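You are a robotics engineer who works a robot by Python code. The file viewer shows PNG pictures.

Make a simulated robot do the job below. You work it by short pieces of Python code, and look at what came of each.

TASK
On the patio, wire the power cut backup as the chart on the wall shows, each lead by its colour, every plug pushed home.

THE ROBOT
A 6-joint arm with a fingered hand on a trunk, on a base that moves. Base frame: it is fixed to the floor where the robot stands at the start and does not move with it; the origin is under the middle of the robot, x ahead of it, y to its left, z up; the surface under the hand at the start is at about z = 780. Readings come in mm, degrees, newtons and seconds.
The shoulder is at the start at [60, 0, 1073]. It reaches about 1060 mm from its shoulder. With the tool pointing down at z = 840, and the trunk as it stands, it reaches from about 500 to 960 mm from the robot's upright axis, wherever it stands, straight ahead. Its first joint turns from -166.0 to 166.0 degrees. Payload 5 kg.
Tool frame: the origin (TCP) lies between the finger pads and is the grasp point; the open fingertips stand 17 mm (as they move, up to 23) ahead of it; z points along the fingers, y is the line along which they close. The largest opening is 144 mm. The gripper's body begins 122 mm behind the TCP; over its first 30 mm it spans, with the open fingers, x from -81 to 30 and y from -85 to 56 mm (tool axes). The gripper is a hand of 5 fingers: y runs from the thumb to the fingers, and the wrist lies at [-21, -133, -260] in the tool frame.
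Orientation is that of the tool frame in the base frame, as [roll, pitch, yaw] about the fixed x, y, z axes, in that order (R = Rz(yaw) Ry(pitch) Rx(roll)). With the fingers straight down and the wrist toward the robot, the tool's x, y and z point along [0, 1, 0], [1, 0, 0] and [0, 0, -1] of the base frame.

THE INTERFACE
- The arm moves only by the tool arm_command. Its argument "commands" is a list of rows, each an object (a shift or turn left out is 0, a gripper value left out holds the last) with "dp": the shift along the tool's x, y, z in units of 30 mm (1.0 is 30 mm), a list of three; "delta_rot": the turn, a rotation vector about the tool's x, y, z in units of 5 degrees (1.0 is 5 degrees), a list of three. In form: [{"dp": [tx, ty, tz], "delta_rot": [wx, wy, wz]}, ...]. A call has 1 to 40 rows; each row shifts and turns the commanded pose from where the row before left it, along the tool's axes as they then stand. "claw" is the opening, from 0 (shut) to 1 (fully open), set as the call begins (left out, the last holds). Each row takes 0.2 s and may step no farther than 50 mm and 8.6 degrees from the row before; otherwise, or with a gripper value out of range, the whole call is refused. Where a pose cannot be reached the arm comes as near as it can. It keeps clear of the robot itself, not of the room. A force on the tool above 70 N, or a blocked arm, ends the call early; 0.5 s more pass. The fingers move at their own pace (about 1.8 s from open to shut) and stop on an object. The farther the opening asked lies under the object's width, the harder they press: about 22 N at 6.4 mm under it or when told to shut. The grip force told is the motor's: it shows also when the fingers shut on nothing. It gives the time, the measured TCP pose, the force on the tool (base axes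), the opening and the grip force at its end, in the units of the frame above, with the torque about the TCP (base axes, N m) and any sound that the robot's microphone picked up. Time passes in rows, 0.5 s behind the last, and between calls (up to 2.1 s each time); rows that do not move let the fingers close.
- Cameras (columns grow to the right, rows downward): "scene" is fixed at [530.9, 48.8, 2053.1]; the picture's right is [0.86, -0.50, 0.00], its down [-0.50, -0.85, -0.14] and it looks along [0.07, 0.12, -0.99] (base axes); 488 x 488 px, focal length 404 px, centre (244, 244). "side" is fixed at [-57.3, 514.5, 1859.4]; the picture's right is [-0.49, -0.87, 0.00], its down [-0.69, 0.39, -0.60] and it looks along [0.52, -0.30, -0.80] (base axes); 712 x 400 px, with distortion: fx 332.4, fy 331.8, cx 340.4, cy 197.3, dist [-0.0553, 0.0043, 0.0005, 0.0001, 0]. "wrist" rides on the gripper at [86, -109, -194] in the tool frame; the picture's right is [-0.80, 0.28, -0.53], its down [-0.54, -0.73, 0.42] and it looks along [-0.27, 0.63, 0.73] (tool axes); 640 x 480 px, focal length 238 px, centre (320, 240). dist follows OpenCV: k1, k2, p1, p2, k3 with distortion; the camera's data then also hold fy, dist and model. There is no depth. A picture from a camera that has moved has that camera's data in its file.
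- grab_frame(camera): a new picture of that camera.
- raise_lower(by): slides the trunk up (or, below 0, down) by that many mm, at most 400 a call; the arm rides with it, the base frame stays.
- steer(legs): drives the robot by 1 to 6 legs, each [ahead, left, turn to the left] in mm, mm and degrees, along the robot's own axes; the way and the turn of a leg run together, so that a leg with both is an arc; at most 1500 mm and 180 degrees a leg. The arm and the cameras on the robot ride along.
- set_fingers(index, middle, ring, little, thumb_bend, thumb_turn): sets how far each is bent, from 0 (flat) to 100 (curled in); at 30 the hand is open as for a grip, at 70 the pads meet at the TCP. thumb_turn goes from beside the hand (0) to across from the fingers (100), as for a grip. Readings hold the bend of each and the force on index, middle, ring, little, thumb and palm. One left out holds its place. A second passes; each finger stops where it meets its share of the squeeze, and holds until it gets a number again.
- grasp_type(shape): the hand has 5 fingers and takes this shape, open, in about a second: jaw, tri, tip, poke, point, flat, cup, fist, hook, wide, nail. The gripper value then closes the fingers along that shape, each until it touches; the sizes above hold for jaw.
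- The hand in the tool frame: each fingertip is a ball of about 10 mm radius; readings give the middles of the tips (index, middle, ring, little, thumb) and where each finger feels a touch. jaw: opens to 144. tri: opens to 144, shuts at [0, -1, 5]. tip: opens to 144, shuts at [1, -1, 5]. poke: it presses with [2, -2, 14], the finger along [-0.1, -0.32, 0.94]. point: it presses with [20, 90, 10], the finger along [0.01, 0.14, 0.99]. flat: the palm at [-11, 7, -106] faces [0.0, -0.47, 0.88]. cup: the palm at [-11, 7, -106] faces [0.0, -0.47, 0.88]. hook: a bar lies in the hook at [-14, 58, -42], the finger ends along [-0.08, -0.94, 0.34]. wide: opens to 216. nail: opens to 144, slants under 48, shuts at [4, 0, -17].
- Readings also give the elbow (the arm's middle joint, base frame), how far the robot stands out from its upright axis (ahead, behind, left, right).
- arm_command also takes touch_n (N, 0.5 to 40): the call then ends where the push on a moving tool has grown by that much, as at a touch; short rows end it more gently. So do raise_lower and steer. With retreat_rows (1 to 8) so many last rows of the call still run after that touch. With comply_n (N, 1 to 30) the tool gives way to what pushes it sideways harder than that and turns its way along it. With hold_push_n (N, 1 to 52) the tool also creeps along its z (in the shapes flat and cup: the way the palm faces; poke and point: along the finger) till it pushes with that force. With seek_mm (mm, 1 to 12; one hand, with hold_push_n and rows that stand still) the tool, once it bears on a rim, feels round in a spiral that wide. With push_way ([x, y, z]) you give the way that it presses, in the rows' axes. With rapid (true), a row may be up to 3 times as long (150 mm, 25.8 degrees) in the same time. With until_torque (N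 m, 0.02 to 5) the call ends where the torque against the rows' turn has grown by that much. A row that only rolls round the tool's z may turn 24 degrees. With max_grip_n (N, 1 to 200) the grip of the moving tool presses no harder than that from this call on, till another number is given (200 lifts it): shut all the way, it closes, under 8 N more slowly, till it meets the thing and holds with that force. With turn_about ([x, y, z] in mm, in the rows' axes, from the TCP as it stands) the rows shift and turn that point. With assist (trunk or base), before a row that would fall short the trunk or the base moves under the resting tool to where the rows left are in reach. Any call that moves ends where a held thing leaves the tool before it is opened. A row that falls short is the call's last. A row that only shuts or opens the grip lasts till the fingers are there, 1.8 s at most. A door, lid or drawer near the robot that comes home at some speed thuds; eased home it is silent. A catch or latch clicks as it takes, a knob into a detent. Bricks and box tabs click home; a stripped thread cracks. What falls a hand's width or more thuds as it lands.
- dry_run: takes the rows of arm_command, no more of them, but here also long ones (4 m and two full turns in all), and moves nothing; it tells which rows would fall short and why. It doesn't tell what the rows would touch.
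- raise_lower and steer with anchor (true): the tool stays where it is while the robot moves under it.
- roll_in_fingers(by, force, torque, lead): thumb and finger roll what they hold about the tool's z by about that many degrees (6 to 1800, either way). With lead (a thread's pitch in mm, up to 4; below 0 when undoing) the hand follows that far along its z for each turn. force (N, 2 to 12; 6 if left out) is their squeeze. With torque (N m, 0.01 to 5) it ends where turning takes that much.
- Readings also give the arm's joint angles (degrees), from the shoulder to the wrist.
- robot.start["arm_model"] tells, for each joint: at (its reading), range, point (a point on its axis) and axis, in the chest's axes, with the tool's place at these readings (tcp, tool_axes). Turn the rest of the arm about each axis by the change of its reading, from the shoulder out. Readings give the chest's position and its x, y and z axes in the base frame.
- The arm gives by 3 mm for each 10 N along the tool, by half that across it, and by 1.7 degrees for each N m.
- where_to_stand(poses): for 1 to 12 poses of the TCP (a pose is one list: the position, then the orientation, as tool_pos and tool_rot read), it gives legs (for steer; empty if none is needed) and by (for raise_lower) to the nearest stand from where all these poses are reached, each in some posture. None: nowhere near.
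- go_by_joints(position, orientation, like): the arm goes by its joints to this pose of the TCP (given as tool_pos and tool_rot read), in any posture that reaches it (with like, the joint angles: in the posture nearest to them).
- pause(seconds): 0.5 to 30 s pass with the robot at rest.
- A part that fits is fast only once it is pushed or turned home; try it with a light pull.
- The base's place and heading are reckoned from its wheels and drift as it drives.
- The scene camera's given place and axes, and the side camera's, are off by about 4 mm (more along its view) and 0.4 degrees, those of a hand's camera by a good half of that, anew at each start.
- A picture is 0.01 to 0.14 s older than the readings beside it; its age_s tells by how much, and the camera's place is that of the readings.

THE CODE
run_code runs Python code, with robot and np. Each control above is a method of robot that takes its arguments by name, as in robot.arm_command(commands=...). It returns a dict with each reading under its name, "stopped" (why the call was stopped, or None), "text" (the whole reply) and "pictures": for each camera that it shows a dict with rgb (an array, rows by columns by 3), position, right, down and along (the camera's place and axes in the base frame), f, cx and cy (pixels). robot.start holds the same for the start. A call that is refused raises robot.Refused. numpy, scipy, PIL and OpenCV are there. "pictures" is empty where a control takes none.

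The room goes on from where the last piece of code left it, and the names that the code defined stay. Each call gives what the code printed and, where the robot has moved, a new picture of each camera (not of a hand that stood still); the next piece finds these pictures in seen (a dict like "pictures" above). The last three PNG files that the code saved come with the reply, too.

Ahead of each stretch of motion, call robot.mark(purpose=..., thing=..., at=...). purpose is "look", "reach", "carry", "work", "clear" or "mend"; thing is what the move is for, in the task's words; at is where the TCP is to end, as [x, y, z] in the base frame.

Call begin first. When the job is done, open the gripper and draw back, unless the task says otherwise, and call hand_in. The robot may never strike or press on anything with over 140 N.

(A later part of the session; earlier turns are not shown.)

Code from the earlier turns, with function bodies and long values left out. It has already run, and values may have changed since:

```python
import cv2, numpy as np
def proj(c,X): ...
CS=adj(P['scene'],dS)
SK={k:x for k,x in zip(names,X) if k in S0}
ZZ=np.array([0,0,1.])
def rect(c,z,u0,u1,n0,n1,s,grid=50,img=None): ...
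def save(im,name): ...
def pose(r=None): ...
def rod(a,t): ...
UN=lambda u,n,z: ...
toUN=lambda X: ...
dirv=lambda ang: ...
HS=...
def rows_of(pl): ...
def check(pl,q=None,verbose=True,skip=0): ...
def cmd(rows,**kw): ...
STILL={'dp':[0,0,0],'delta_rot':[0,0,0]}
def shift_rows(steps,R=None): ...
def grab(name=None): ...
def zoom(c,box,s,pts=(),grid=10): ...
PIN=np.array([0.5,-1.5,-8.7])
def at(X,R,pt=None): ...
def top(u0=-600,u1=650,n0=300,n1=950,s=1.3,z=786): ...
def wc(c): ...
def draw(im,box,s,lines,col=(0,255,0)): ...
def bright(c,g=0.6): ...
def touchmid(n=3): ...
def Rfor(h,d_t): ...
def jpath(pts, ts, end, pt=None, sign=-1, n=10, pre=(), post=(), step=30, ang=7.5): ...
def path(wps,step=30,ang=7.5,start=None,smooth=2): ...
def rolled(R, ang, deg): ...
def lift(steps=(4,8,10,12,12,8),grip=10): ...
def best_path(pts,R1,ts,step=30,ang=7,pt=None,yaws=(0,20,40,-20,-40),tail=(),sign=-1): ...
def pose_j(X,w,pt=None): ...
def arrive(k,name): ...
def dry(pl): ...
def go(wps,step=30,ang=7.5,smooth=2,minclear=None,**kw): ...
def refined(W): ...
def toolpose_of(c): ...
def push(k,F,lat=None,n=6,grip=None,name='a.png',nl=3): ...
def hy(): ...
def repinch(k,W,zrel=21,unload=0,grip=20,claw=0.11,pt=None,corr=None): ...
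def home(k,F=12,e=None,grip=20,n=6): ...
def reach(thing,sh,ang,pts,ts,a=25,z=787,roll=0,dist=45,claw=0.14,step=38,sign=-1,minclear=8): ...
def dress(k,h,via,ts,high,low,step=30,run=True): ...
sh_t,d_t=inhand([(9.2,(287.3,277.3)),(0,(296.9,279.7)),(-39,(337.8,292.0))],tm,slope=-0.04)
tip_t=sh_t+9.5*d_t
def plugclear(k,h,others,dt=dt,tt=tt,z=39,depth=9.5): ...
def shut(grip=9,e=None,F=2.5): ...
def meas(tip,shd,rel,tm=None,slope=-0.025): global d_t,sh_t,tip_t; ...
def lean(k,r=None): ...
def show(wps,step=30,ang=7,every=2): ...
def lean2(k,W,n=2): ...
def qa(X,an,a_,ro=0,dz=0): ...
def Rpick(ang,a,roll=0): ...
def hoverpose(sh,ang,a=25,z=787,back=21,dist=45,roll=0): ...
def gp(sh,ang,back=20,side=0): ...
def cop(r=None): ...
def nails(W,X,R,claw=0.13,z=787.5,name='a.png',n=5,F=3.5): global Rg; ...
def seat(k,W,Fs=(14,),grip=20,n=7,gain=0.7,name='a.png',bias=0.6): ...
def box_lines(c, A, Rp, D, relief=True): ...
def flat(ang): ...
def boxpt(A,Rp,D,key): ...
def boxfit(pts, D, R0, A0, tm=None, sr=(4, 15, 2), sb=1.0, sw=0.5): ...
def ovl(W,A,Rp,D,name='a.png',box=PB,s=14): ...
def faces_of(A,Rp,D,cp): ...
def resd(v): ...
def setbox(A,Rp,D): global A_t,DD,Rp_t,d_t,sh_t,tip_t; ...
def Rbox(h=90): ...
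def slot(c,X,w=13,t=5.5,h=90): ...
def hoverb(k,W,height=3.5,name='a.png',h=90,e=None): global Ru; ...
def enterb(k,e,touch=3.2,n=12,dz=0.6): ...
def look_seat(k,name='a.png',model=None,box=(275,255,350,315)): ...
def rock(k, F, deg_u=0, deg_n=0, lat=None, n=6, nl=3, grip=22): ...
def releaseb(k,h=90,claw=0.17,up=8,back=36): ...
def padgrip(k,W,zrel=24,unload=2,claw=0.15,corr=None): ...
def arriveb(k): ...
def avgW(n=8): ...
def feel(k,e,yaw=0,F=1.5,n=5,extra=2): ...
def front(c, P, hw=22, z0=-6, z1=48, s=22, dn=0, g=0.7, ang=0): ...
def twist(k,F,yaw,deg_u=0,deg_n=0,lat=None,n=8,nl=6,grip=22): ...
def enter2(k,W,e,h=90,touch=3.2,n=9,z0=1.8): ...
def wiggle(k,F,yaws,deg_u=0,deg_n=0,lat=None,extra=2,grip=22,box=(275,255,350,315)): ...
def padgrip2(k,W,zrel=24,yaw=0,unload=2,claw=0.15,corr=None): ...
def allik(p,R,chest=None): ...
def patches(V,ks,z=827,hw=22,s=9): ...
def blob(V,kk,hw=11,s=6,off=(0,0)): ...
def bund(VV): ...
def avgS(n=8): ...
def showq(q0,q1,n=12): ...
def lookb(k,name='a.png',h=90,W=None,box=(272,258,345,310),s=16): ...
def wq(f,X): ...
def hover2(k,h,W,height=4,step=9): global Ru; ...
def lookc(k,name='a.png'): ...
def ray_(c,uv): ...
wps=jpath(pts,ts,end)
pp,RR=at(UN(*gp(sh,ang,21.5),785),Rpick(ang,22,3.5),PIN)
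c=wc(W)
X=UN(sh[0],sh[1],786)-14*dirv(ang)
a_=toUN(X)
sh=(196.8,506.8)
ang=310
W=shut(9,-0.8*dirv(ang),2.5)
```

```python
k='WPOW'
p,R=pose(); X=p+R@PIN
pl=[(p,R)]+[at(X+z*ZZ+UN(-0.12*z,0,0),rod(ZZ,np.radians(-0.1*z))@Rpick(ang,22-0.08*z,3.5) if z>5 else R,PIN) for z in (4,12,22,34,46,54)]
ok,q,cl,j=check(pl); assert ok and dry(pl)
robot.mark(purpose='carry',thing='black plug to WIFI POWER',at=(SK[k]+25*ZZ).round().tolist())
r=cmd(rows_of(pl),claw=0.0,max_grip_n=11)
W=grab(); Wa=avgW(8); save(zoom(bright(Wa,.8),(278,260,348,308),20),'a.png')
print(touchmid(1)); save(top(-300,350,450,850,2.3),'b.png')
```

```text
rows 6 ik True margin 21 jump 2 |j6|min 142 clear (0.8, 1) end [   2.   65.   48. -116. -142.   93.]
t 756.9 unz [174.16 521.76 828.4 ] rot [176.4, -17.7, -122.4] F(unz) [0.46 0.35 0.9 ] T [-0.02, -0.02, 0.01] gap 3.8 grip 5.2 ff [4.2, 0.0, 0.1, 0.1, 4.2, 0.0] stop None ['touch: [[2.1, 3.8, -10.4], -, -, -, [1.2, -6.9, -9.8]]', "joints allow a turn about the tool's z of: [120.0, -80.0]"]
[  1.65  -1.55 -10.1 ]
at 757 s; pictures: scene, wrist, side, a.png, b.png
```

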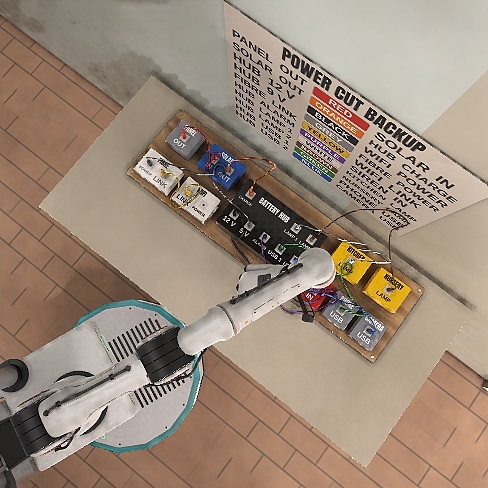

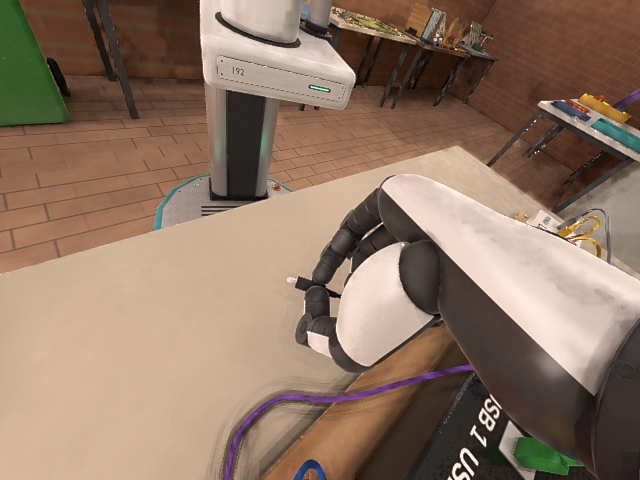

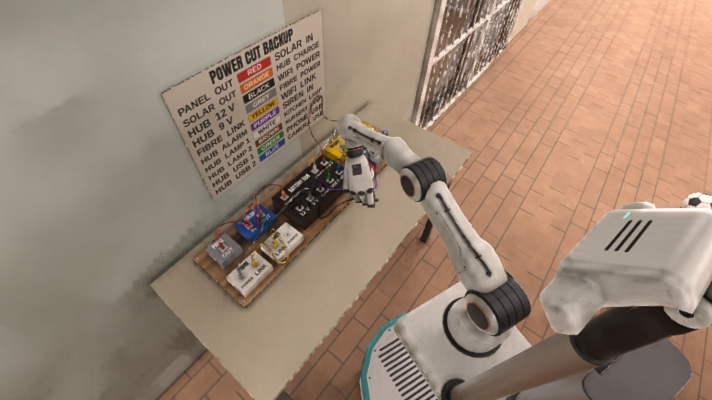

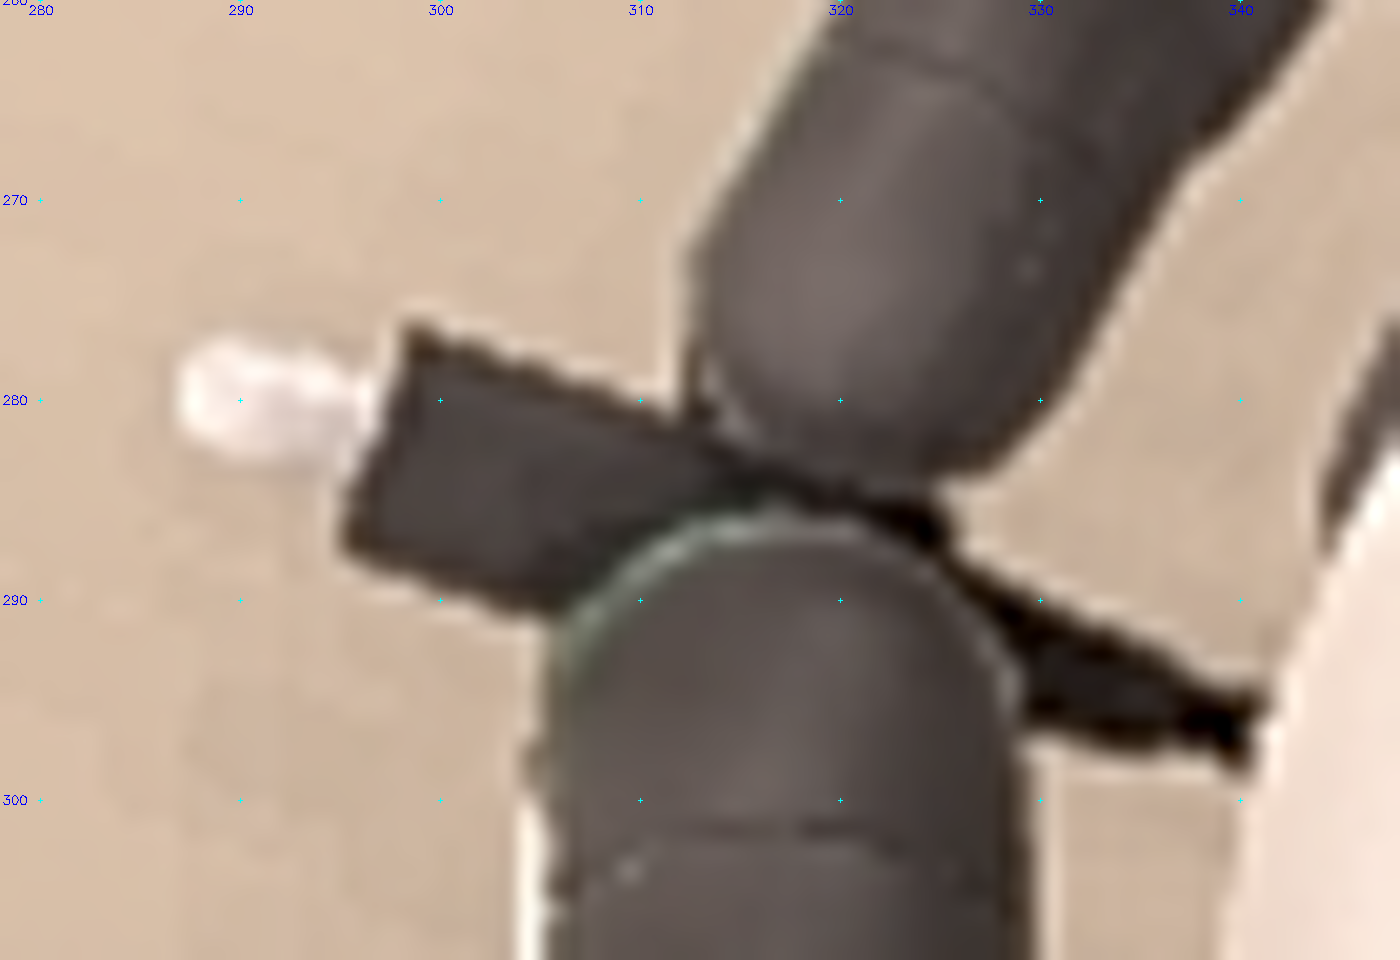

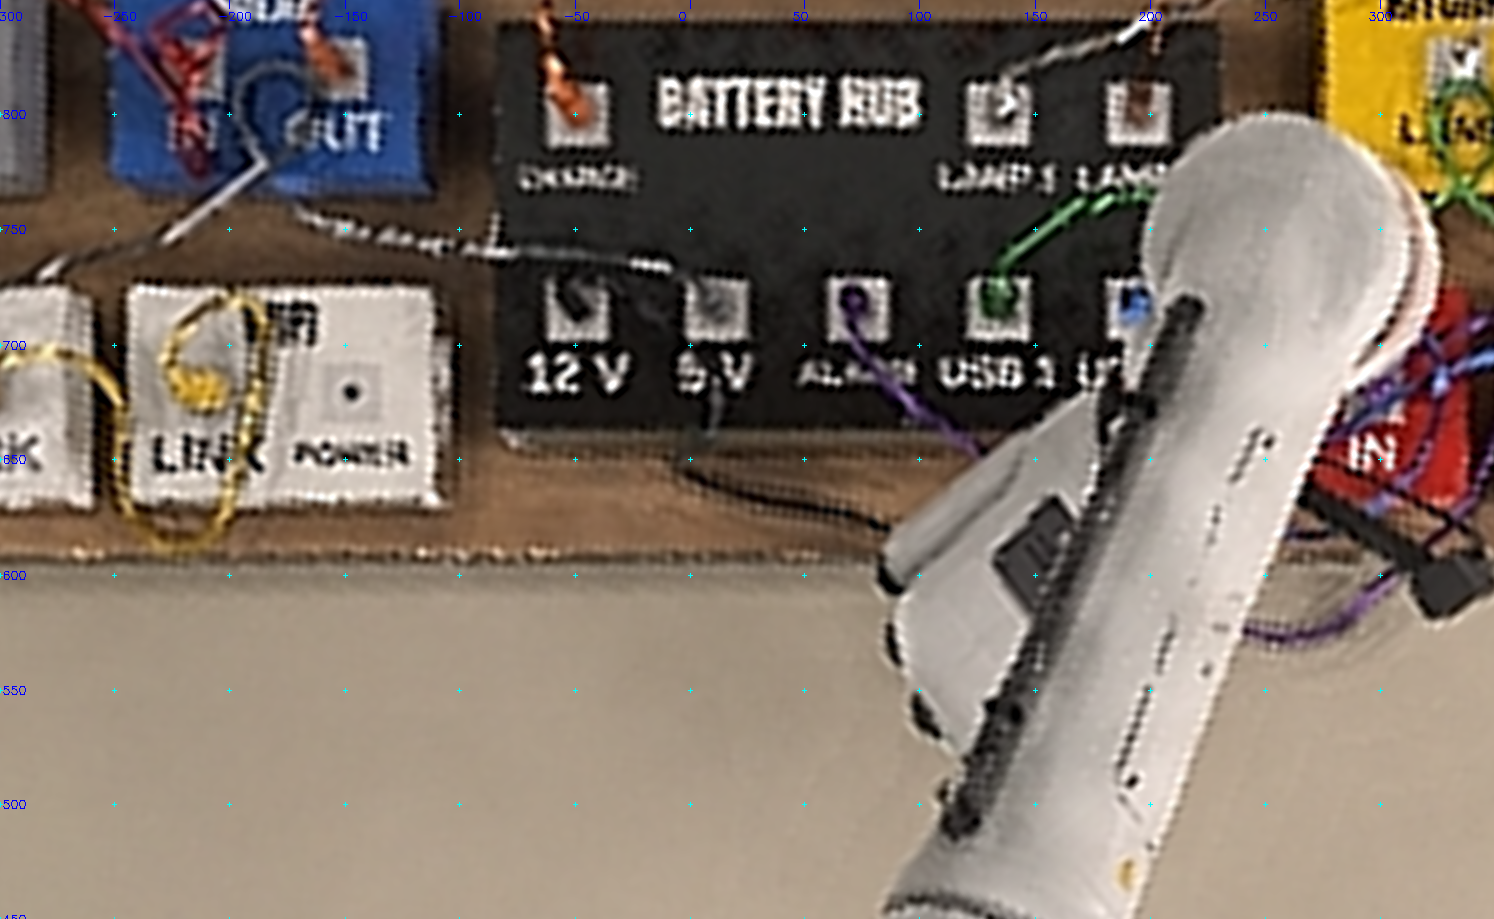

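```python
meas((287.0,279.2),(296.9,282.0),(336.8,295.3),touchmid(1))
SK[k]=SK[k]+UN(0.7,0.7,0); print(toUN(SK[k]))
for hh in (90,95,100,105): print(hh,plugclear(k,hh,['12V','WLINK'],d_t,tip_t))
h=98
Ri=Rfor(h,d_t); endp=at(SK[k]+42*ZZ+UN(3,0,0),Ri,tip_t)
pp,RR=at(SK[k]-9.5*ZZ,Ri,tip_t); print(np.c_[toUN(pp+HS[:,:3]@RR.T),HS[:,3]].round())
pts=[UN(160,545,940),UN(90,620,1050),UN(-20,710,1095),UN(-110,720,1040),UN(-130,690,960)]
wps=jpath(pts,[0.15,0.45,0.75,0.92,0.99],endp)
show(wps,28,7,1)
```

```text
in hand [21.41 -2.34 -1.98 23.63 -0.03] grip at -21.4 res [ 1.33 -0.1  -0.22  0.49 -1.09 -0.42  0.26  0.48 -0.24]
[-137.62  674.62  826.9 ]
90 ([('12V', 50, 5), ('WLINK', 1, 9)], ([-16.0, 37.0, 120.0, -36.0, -68.0, -36.0], 27), (-1.3, 9))
95 ([('12V', 46, 5), ('WLINK', 5, 9)], ([-14.0, 39.0, 117.0, -43.0, -70.0, -32.0], 30), (2.2, 9))
100 ([('12V', 43, 5), ('WLINK', 9, 9)], ([-12.0, 40.0, 114.0, -50.0, -72.0, -28.0], 33), (3.3, 5))
105 ([('12V', 40, 5), ('WLINK', 14, 9)], ([-10.0, 42.0, 111.0, -56.0, -75.0, -24.0], 36), (3.0, 5))
[[-152.  666.  849.   10.]
 [-123.  669.  850.   11.]
 [-175.  644.  854.   12.]
 [-175.  609.  862.   14.]
 [-156.  584.  873.   20.]
 [ -88.  667.  855.   13.]
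 [ -80.  617.  872.   24.]
 [ -89.  579.  888.   28.]
 [-152.  663.  870.   11.]
 [-186.  654.  873.   11.]
 [-149.  666.  895.   11.]
 [-185.  662.  896.   11.]
 [-179.  653.  926.   10.]
 [-140.  658.  925.   10.]
 [-159.  619.  942.   20.]
 [-114.  590.  948.   27.]
 [ -65.  556.  927.   42.]
 [ -23.  521.  944.   45.]
 [  27.  476.  965.   60.]
 [   0.  484.  842.   24.]
 [ -12.  497.  877.   15.]]
[175. 525. 837.] plug [ 0.59 -0.8  -0.1 ] fingers -66 -72 [   1.   65.   48. -116. -142.   92.] (54.5, 1)
[173. 526. 844.] plug [ 0.58 -0.8  -0.14] fingers -68 -74 [   2.   63.   49. -116. -141.   91.] (60.8, 13)
[171. 530. 865.] plug [ 0.54 -0.81 -0.22] fingers -76 -79 [   3.   59.   53. -114. -138.   87.] (68.6, 13)
[167. 535. 889.] plug [ 0.5  -0.8  -0.32] fingers -97 -83 [   5.   55.   56. -112. -136.   83.] (86.6, 13)
[163. 540. 916.] plug [ 0.46 -0.78 -0.42] fingers -167 -86 [   7.   51.   59. -110. -133.   79.] (100.8, 5)
[158. 547. 940.] plug [ 0.41 -0.75 -0.52] fingers 148 -81 [   8.   47.   63. -107. -130.   74.] (114.2, 5)
[148. 558. 959.] plug [ 0.35 -0.7  -0.62] fingers 135 -75 [  10.   44.   66. -104. -127.   69.] (124.2, 5)
[138. 568. 974.] plug [ 0.3  -0.65 -0.7 ] fingers 130 -69 [  10.   42.   69. -101. -124.   64.] (131.8, 5)
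[127. 580. 992.] plug [ 0.25 -0.58 -0.78] fingers 126 -62 [  11.   39.   72.  -98. -120.   58.] (136.7, 5)
[ 115.  593. 1011.] plug [ 0.19 -0.5  -0.85] fingers 122 -56 [  12.   36.   76.  -95. -116.   52.] (144.9, 5)
[ 103.  606. 1030.] plug [ 0.14 -0.41 -0.9 ] fingers 119 -49 [  12.   33.   80.  -91. -113.   46.] (153.6, 5)
[  88.  621. 1047.] plug [ 0.09 -0.32 -0.94] fingers 117 -43 [  12.   31.   83.  -88. -109.   40.] (162.1, 5)
[  73.  634. 1057.] plug [ 0.05 -0.24 -0.97] fingers 115 -37 [  11.   29.   87.  -85. -105.   34.] (165.9, 1)
[  52.  651. 1065.] plug [ 0.02 -0.15 -0.99] fingers 113 -32 [  10.   28.   90.  -81. -101.   28.] (167.6, 1)
[  32.  667. 1074.] plug [-0.01 -0.07 -1.  ] fingers 111 -27 [  8.  27.  93. -77. -97.  21.] (172.5, 1)
[  12.  684. 1082.] plug [-0.02  0.01 -1.  ] fingers 109 -23 [  6.  26.  96. -74. -93.  15.] (176.6, 1)
[  -6.  698. 1089.] plug [-0.03  0.08 -1.  ] fingers 107 -19 [  4.  25.  97. -71. -90.   9.] (182.1, 1)
[ -28.  709. 1088.] plug [-0.03  0.13 -0.99] fingers 106 -16 [  1.  25. 100. -67. -86.   3.] (181.0, 0)
[ -52.  714. 1075.] plug [-0.04  0.15 -0.99] fingers 104 -15 [ -2.  25. 103. -64. -83.  -2.] (168.1, 1)
[ -76.  716. 1061.] plug [-0.03  0.16 -0.99] fingers 103 -14 [ -4.  25. 106. -61. -79.  -8.] (154.4, 1)
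[ -98.  718. 1045.] plug [-0.02  0.17 -0.98] fingers 102 -14 [ -7.  25. 108. -58. -76. -13.] (140.5, 5)
[-111.  715. 1028.] plug [-0.01  0.17 -0.99] fingers 101 -14 [ -9.  25. 110. -56. -74. -16.] (124.5, 5)
[-119.  706. 1003.] plug [-0.01  0.14 -0.99] fingers 100 -16 [-10.  26. 113. -55. -72. -19.] (102.2, 5)
[-125.  697.  978.] plug [-0.    0.11 -0.99] fingers 99 -18 [-11.  27. 115. -53. -71. -21.] (80.9, 5)
[-130.  689.  952.] plug [ 0.    0.07 -1.  ] fingers 99 -19 [-12.  28. 116. -52. -70. -23.] (61.9, 5)
[-133.  683.  929.] plug [ 0.    0.04 -1.  ] fingers 99 -21 [-12.  30. 117. -52. -69. -24.] (48.0, 5)
[-134.  678.  908.] plug [ 0.    0.01 -1.  ] fingers 99 -23 [-12.  32. 117. -52. -69. -24.] (41.0, 5)
[-135.  677.  900.] plug [ 0. -0. -1.] fingers 99 -24 [-12.  32. 117. -52. -69. -24.] (37.4, 5)
rows 27 ik True margin 22 jump 6 |j6|min 69 clear (37.4, 5) end [-12.  32. 117. -52. -69. -24.]
at 757 s; pictures: none, as the robot has not moved
```

```python
r=go(wps,step=26,ang=7,minclear=15,claw=0.0,max_grip_n=11)
W=arrive(k,k); Wa=avgW(8); print(blob(Wa,k,hw=8))
save(zoom(bright(Wa,.8),(278,260,348,308),20),'a.png')
save(top(-300,200,520,860,3,z=860),'c.png')
```

```text
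rows 28 ik True margin 22 jump 6 |j6|min 69 clear (37.4, 5) end [-12.  32. 117. -52. -69. -24.]
t 763.6 unz [-137.07  685.23  897.4 ] rot [175.7, 66.2, -154.4] F(unz) [ 0.47 -0.72 -0.7 ] T [0.0, 0.01, 0.0] gap 4.0 grip 4.6 ff [3.5, 0.0, 0.1, 0.0, 3.5, 0.0] stop None ['touch: [[1.5, 2.5, -9.6], -, -, -, [0.7, -6.9, -10.0]]', "joints allow a turn about the tool's z of: [260.0, -80.0]"]
(array([246.56, 262.81]), array([ 0.8, -0.4]), 33)
at 764 s; pictures: scene, wrist, side, b.png, a.png, c.png
```

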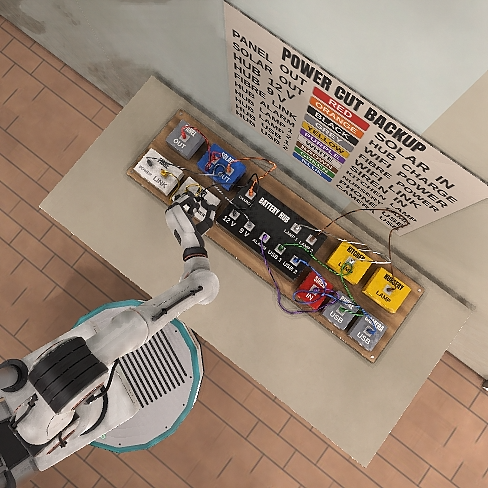

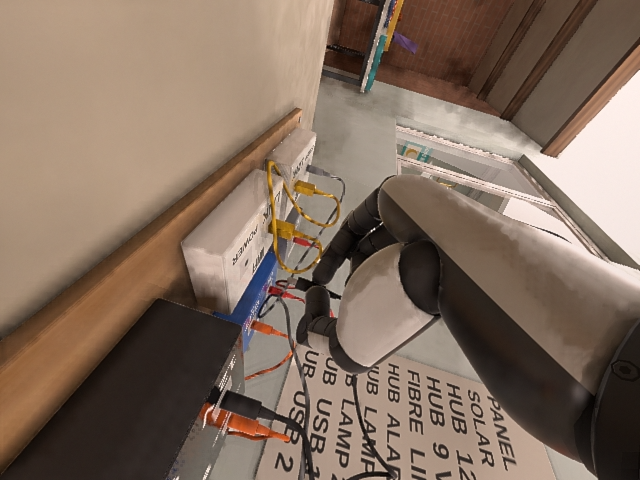

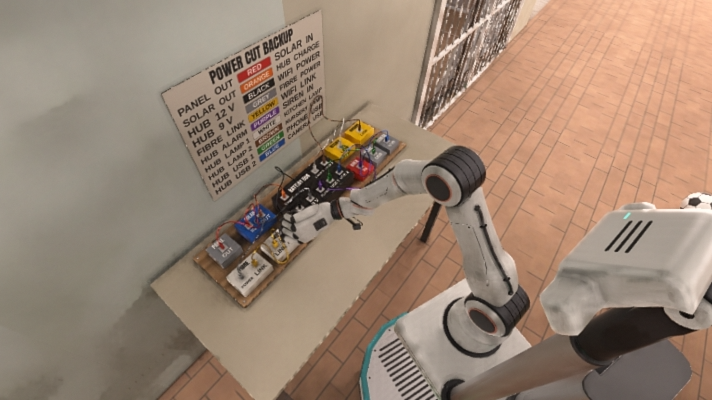

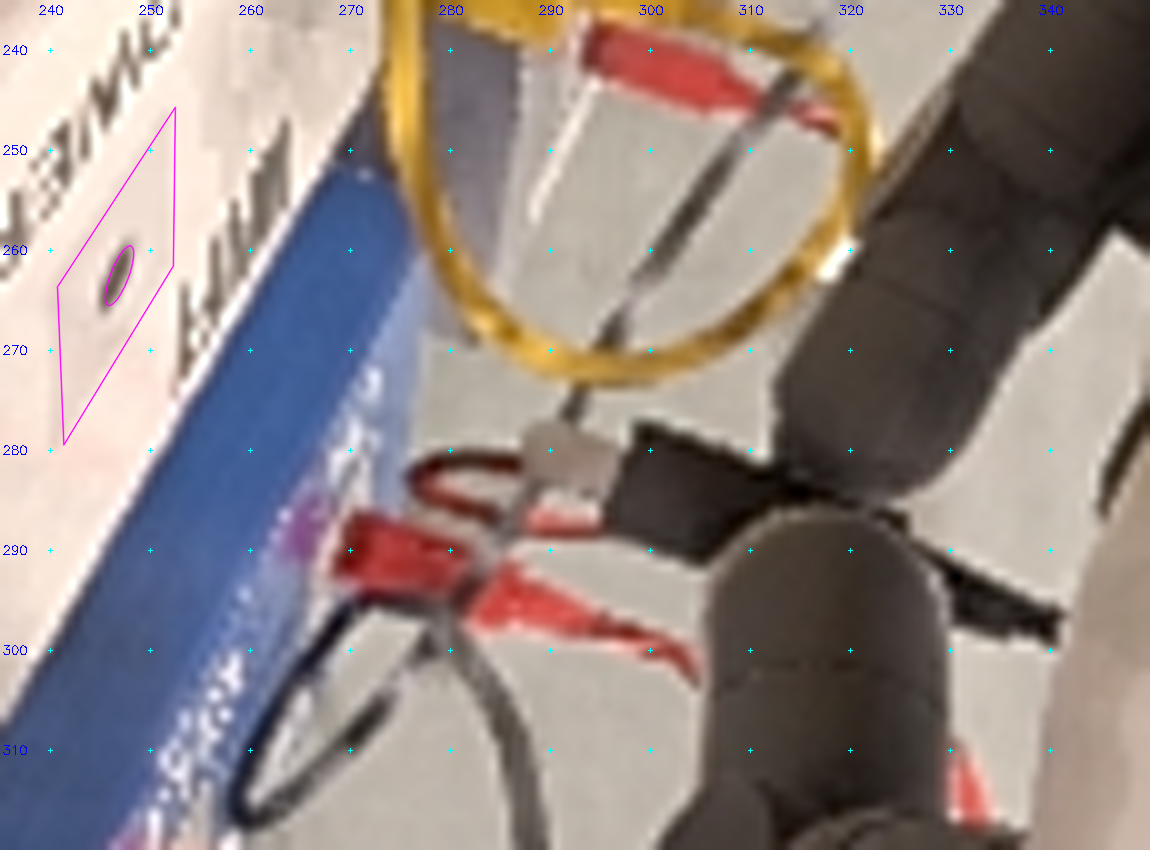

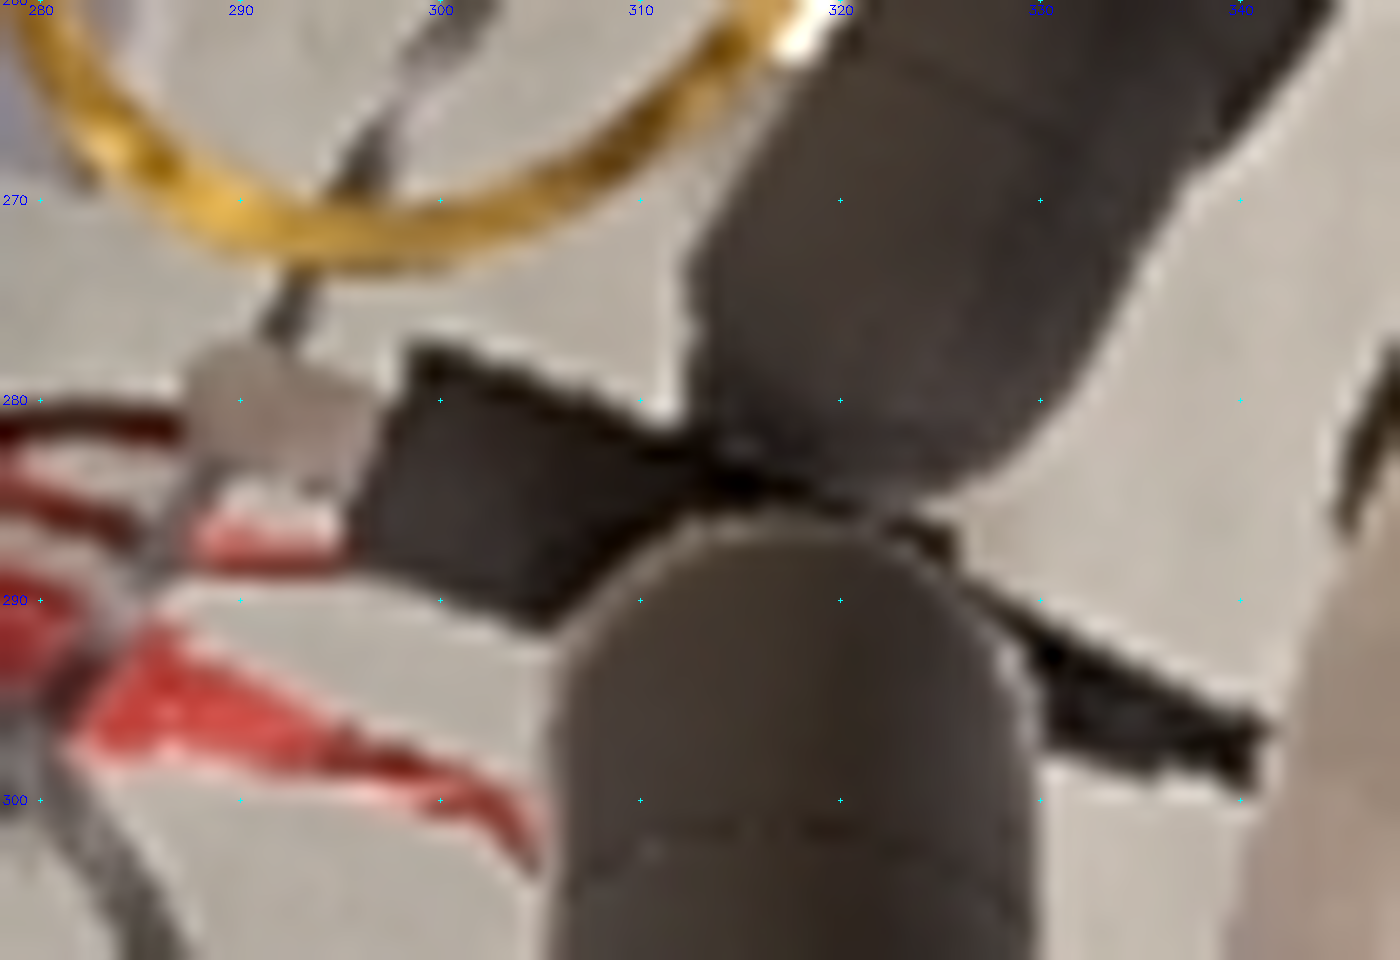

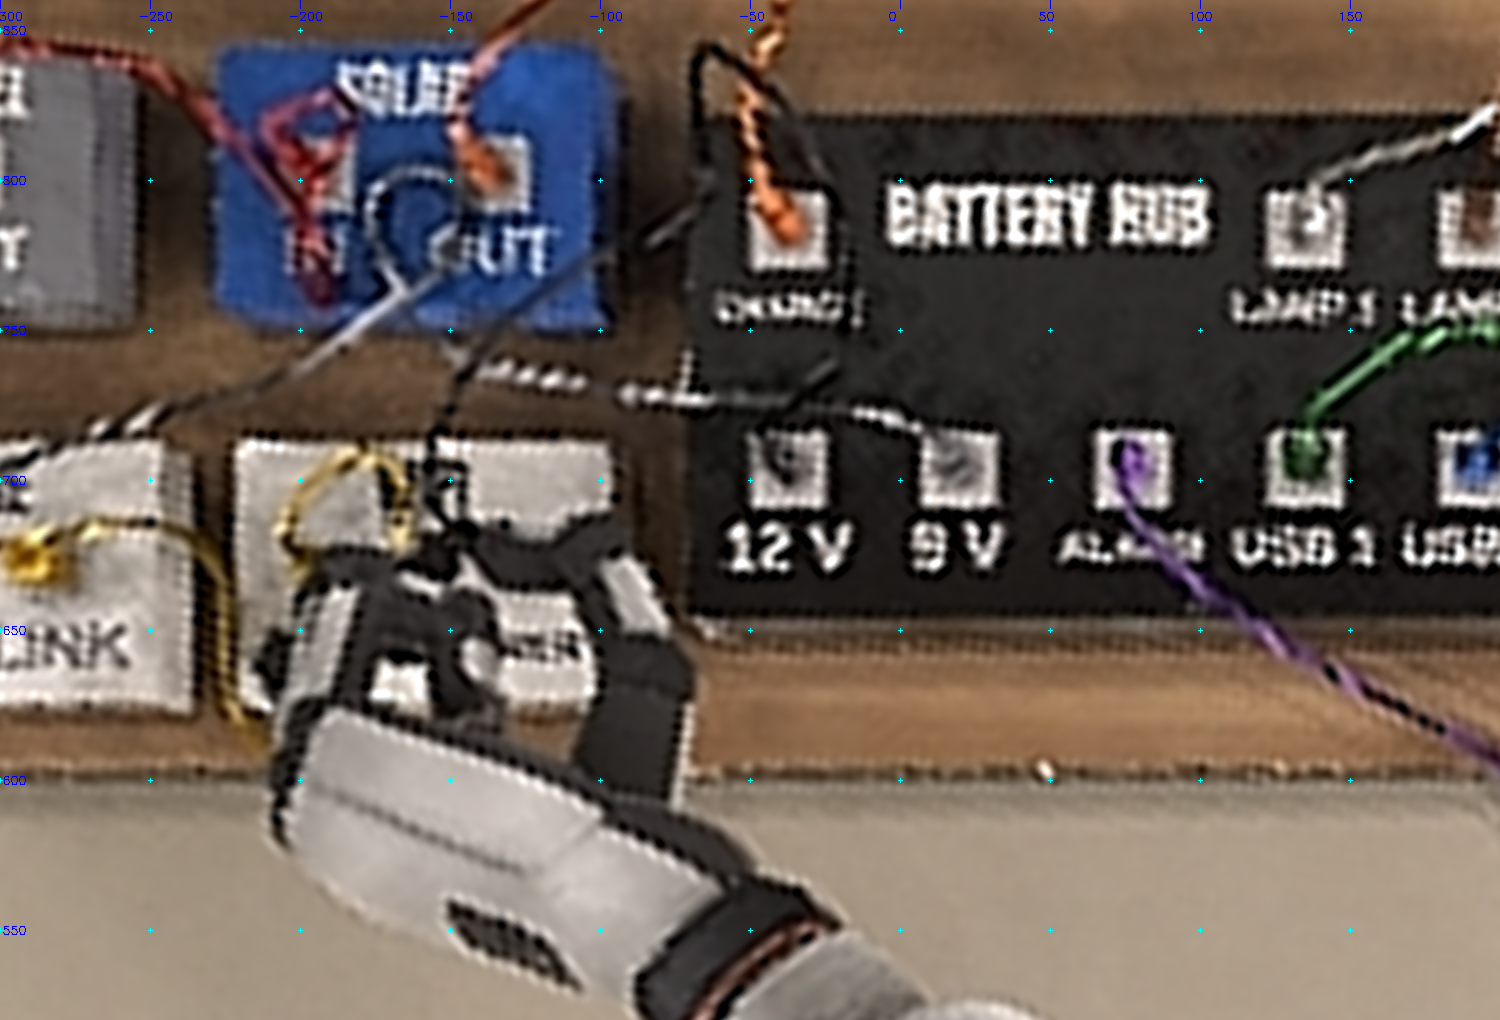

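```python
meas((287.0,280.1),(296.9,282.9),(336.8,296.6),touchmid(2))
Sa=avgS(12); p,R=pose()
print(np.c_[toUN(p+HS[:8,:3]@R.T),HS[:8,3]].round()); print('tip',toUN(p+R@tip_t))
a1=rect(CS,908,-170,-30,580,720,6,img=Sa,grid=10); a2=rect(CS,857,-170,-30,580,720,6,img=Sa,grid=10)
save(np.hstack([a1,a2]),'a.png')
c=wc(Wa); box=(150,200,360,400); im=zoom(bright(Wa,.8),box,5)
hub=[proj(c,np.array([UN(-71,823,857),UN(-71,653,857),UN(50,653,857)])),proj(c,np.array([UN(-71,653,857),UN(-71,653,795)]))]
draw(im,box,5,hub,(255,0,255)); save(im,'b.png')
```

```text
in hand [20.89 -2.93 -1.61 23.12 -0.03] grip at -21.2 res [ 1.5  -0.2  -0.09  0.53 -1.23 -0.81  0.88 -0.01 -0.16]
[[-148.  666.  901.   10.]
 [-120.  670.  901.   11.]
 [-172.  645.  905.   12.]
 [-172.  610.  914.   14.]
 [-153.  585.  925.   20.]
 [ -84.  668.  907.   13.]
 [ -76.  618.  924.   24.]
 [ -86.  579.  940.   28.]]
tip [-133.36  675.67  869.35]
at 764 s; pictures: a.png, b.png
```

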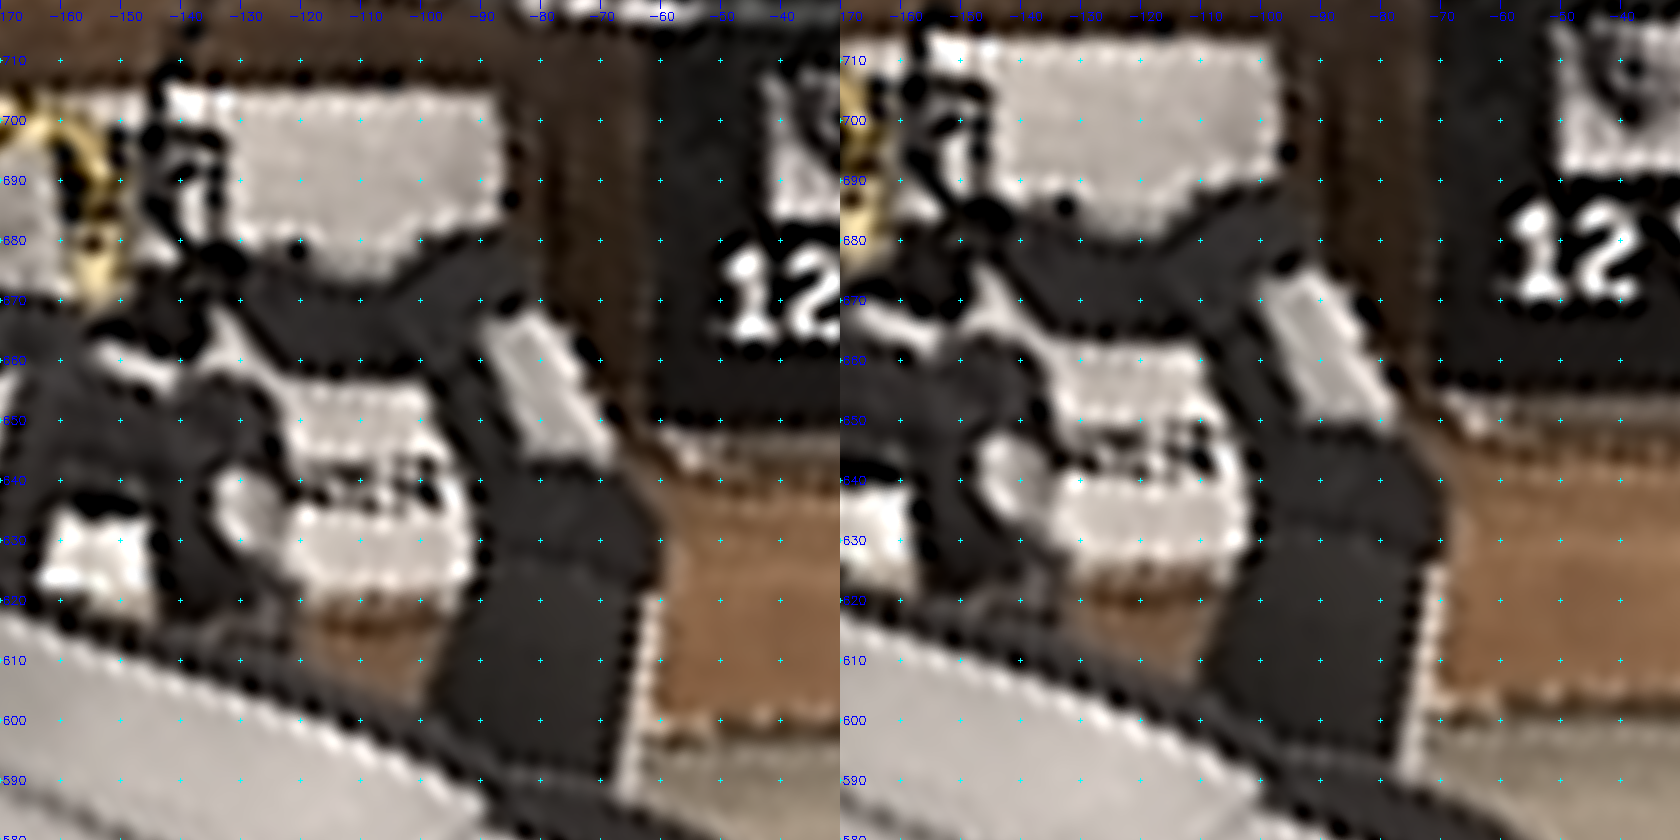

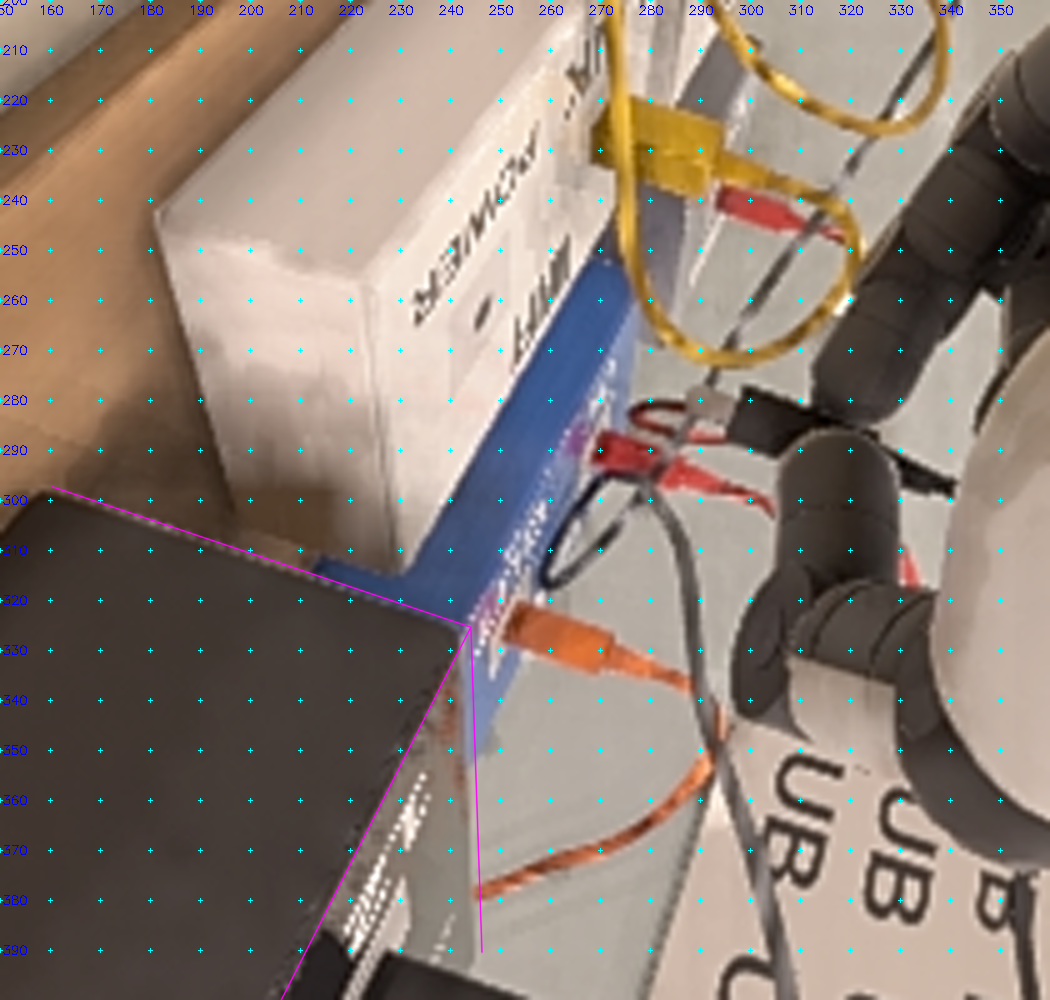

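```python
SK[k]=SK[k]+UN(0.5,-0.3,0); h=93
Ru=Rfor(h,d_t); pl=path([at(SK[k]+4*ZZ,Ru,tip_t)],step=8,ang=2.5,start=toolpose_of(W)); ok,q,cl,j=check(pl); assert ok and j<25
cmd(rows_of(pl)+[STILL]); W=lookc(k)
save(zoom(bright(W,.8),(200,190,400,400),5),'c.png')
```

```text
rows 7 ik True margin 28 jump 2 |j6|min 68 clear (7.3, 5) end [-14.  36. 119. -41. -69. -33.]
t 765.4 unz [-140.04  684.8   860.  ] rot [175.5, 67.1, -159.2] F(unz) [ 0.45 -0.5  -1.5 ] T [0.04, 0.0, 0.0] gap 4.0 grip 4.0 ff [3.6, 0.0, 0.0, 0.0, 3.6, 0.0] stop None ['touch: [[1.2, 3.4, -10.1], -, -, -, [1.4, -7.4, -10.2]]', "joints allow a turn about the tool's z of: [260.0, -70.0]"]
tip-hole [0.82 0.85 4.62] [-0.  0. -1.] view [-117.  196.  -26.]
at 766 s; pictures: scene, wrist, side, b.png, a.png, c.png
```

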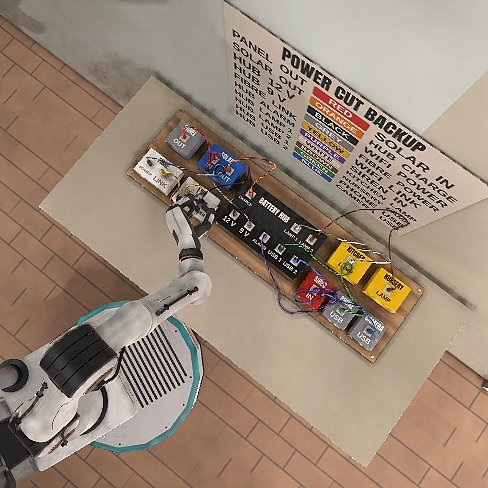

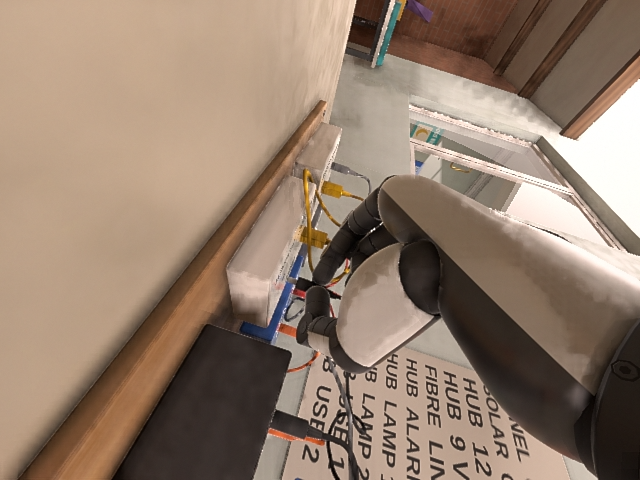

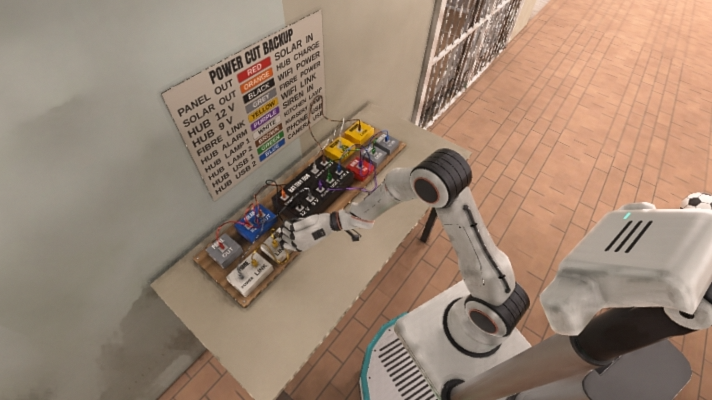

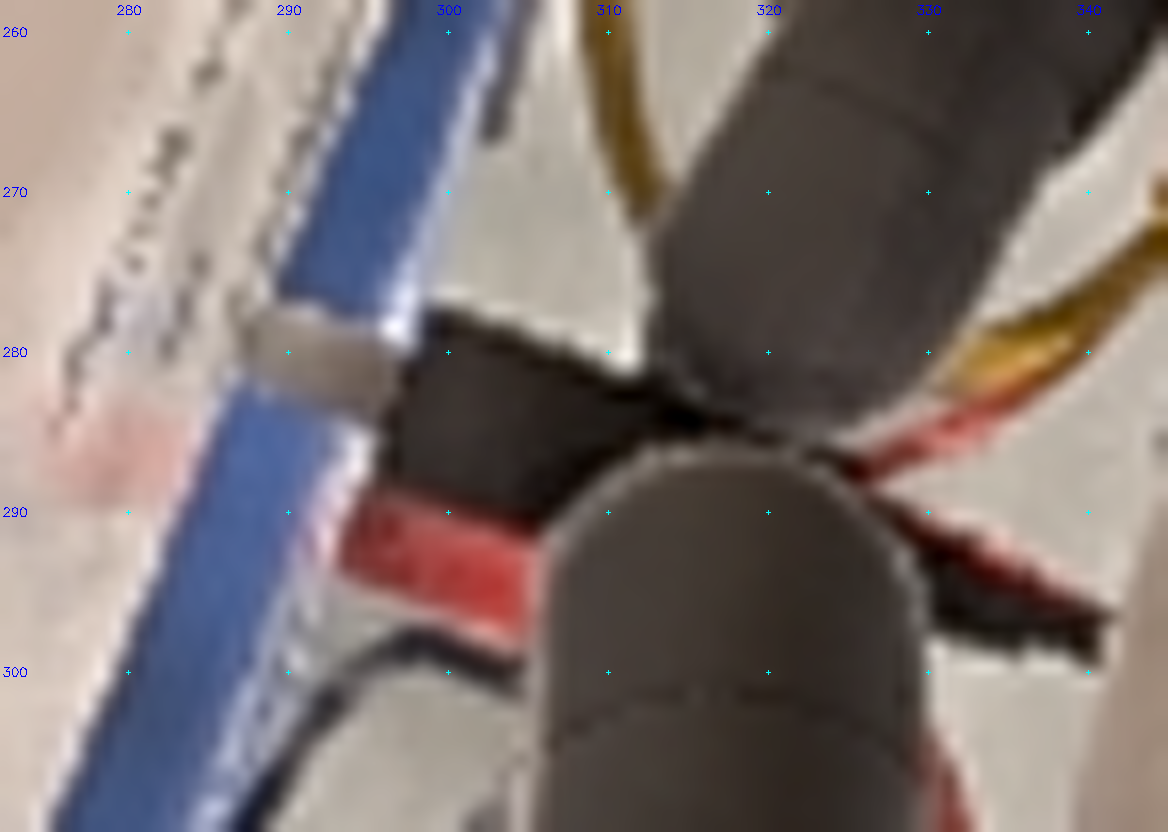

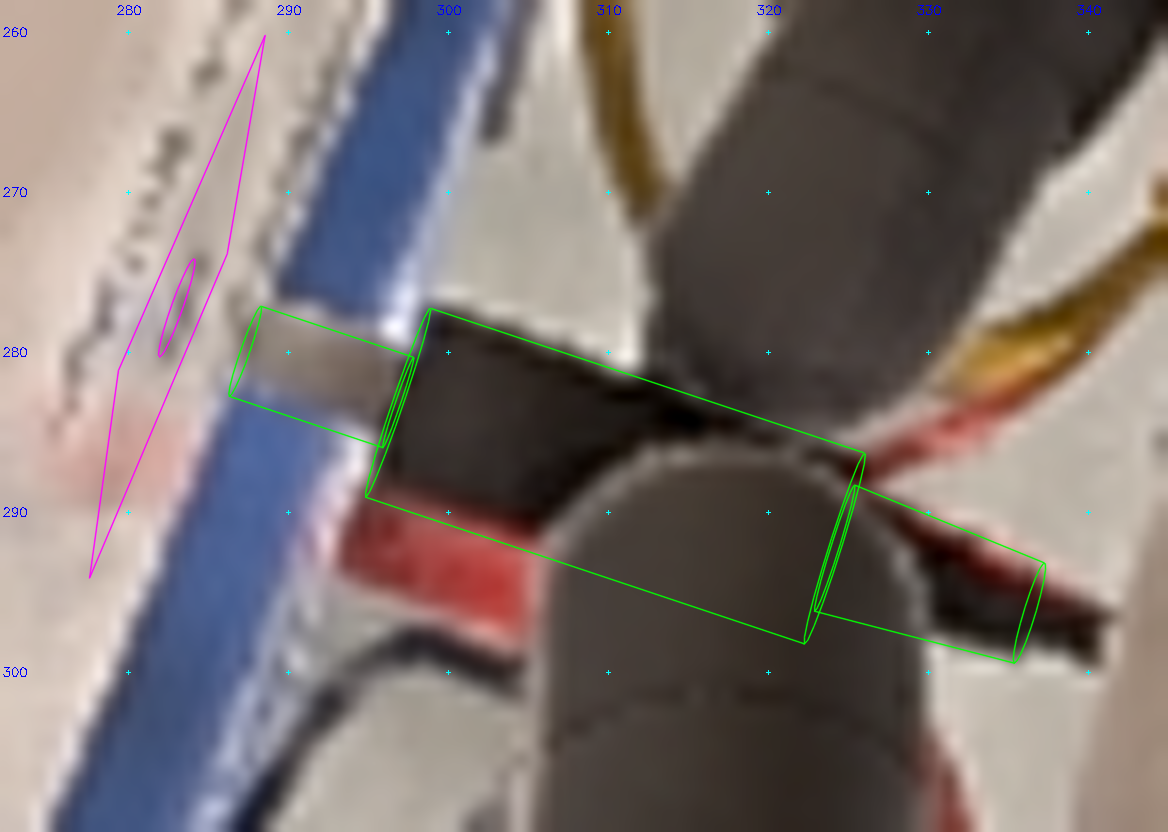

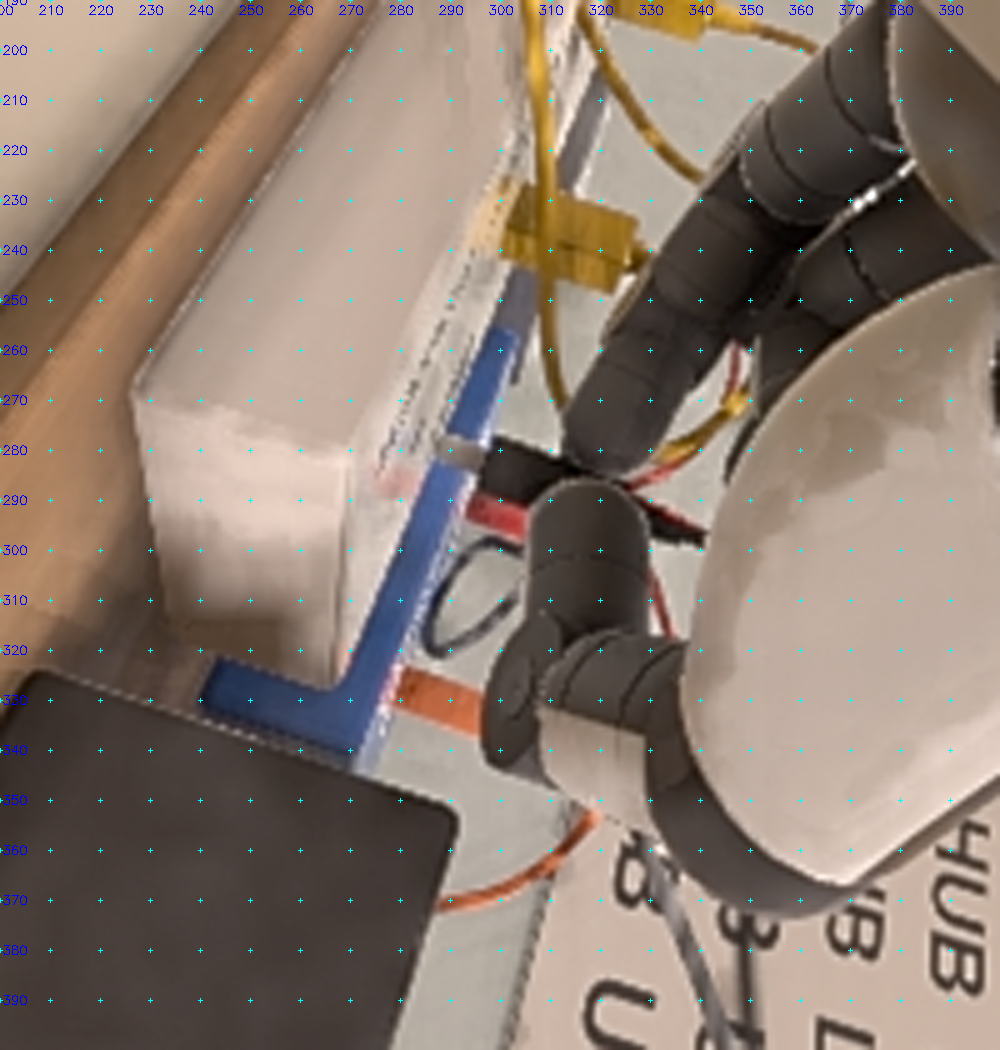

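```python
robot.mark(purpose='work',thing='push black plug home in WIFI POWER',at=at(SK[k]-9.5*ZZ,Ru,tip_t)[0].round().tolist())
e=UN(-0.9,-0.7,0)
cmd(shift_rows([e/2-1.0*ZZ]*2+[-1.0*ZZ]*9),touch_n=2.8); W=lookc(k)
```

```text
t 768.6 unz [-141.61  682.74  852.5 ] rot [175.5, 67.1, -159.2] F(unz) [ 0.63 -0.04 -0.2 ] T [-0.03, -0.03, 0.02] gap 3.2 grip 8.3 ff [6.8, 0.0, 0.1, 0.0, 8.1, 0.0] stop stopped in row 9: the force on the tool changed by as much as was asked; the commanded pose now lies on the row's line, as far along as the tool got ['touch: [[0.4, 3.9, -9.1], -, -, -, [1.6, -7.2, -8.4]]', "joints allow a turn about the tool's z of: [260.0, -70.0]", "stopped in row 9: the force on the tool changed by as much as was asked; the commanded pose now lies on the row's line, as far along as the tool got"]
tip-hole [-0.86 -0.78 -2.79] [-0.  0. -1.] view [-115.  197.  -18.]
at 769 s; pictures: scene, wrist, side, b.png, a.png
```

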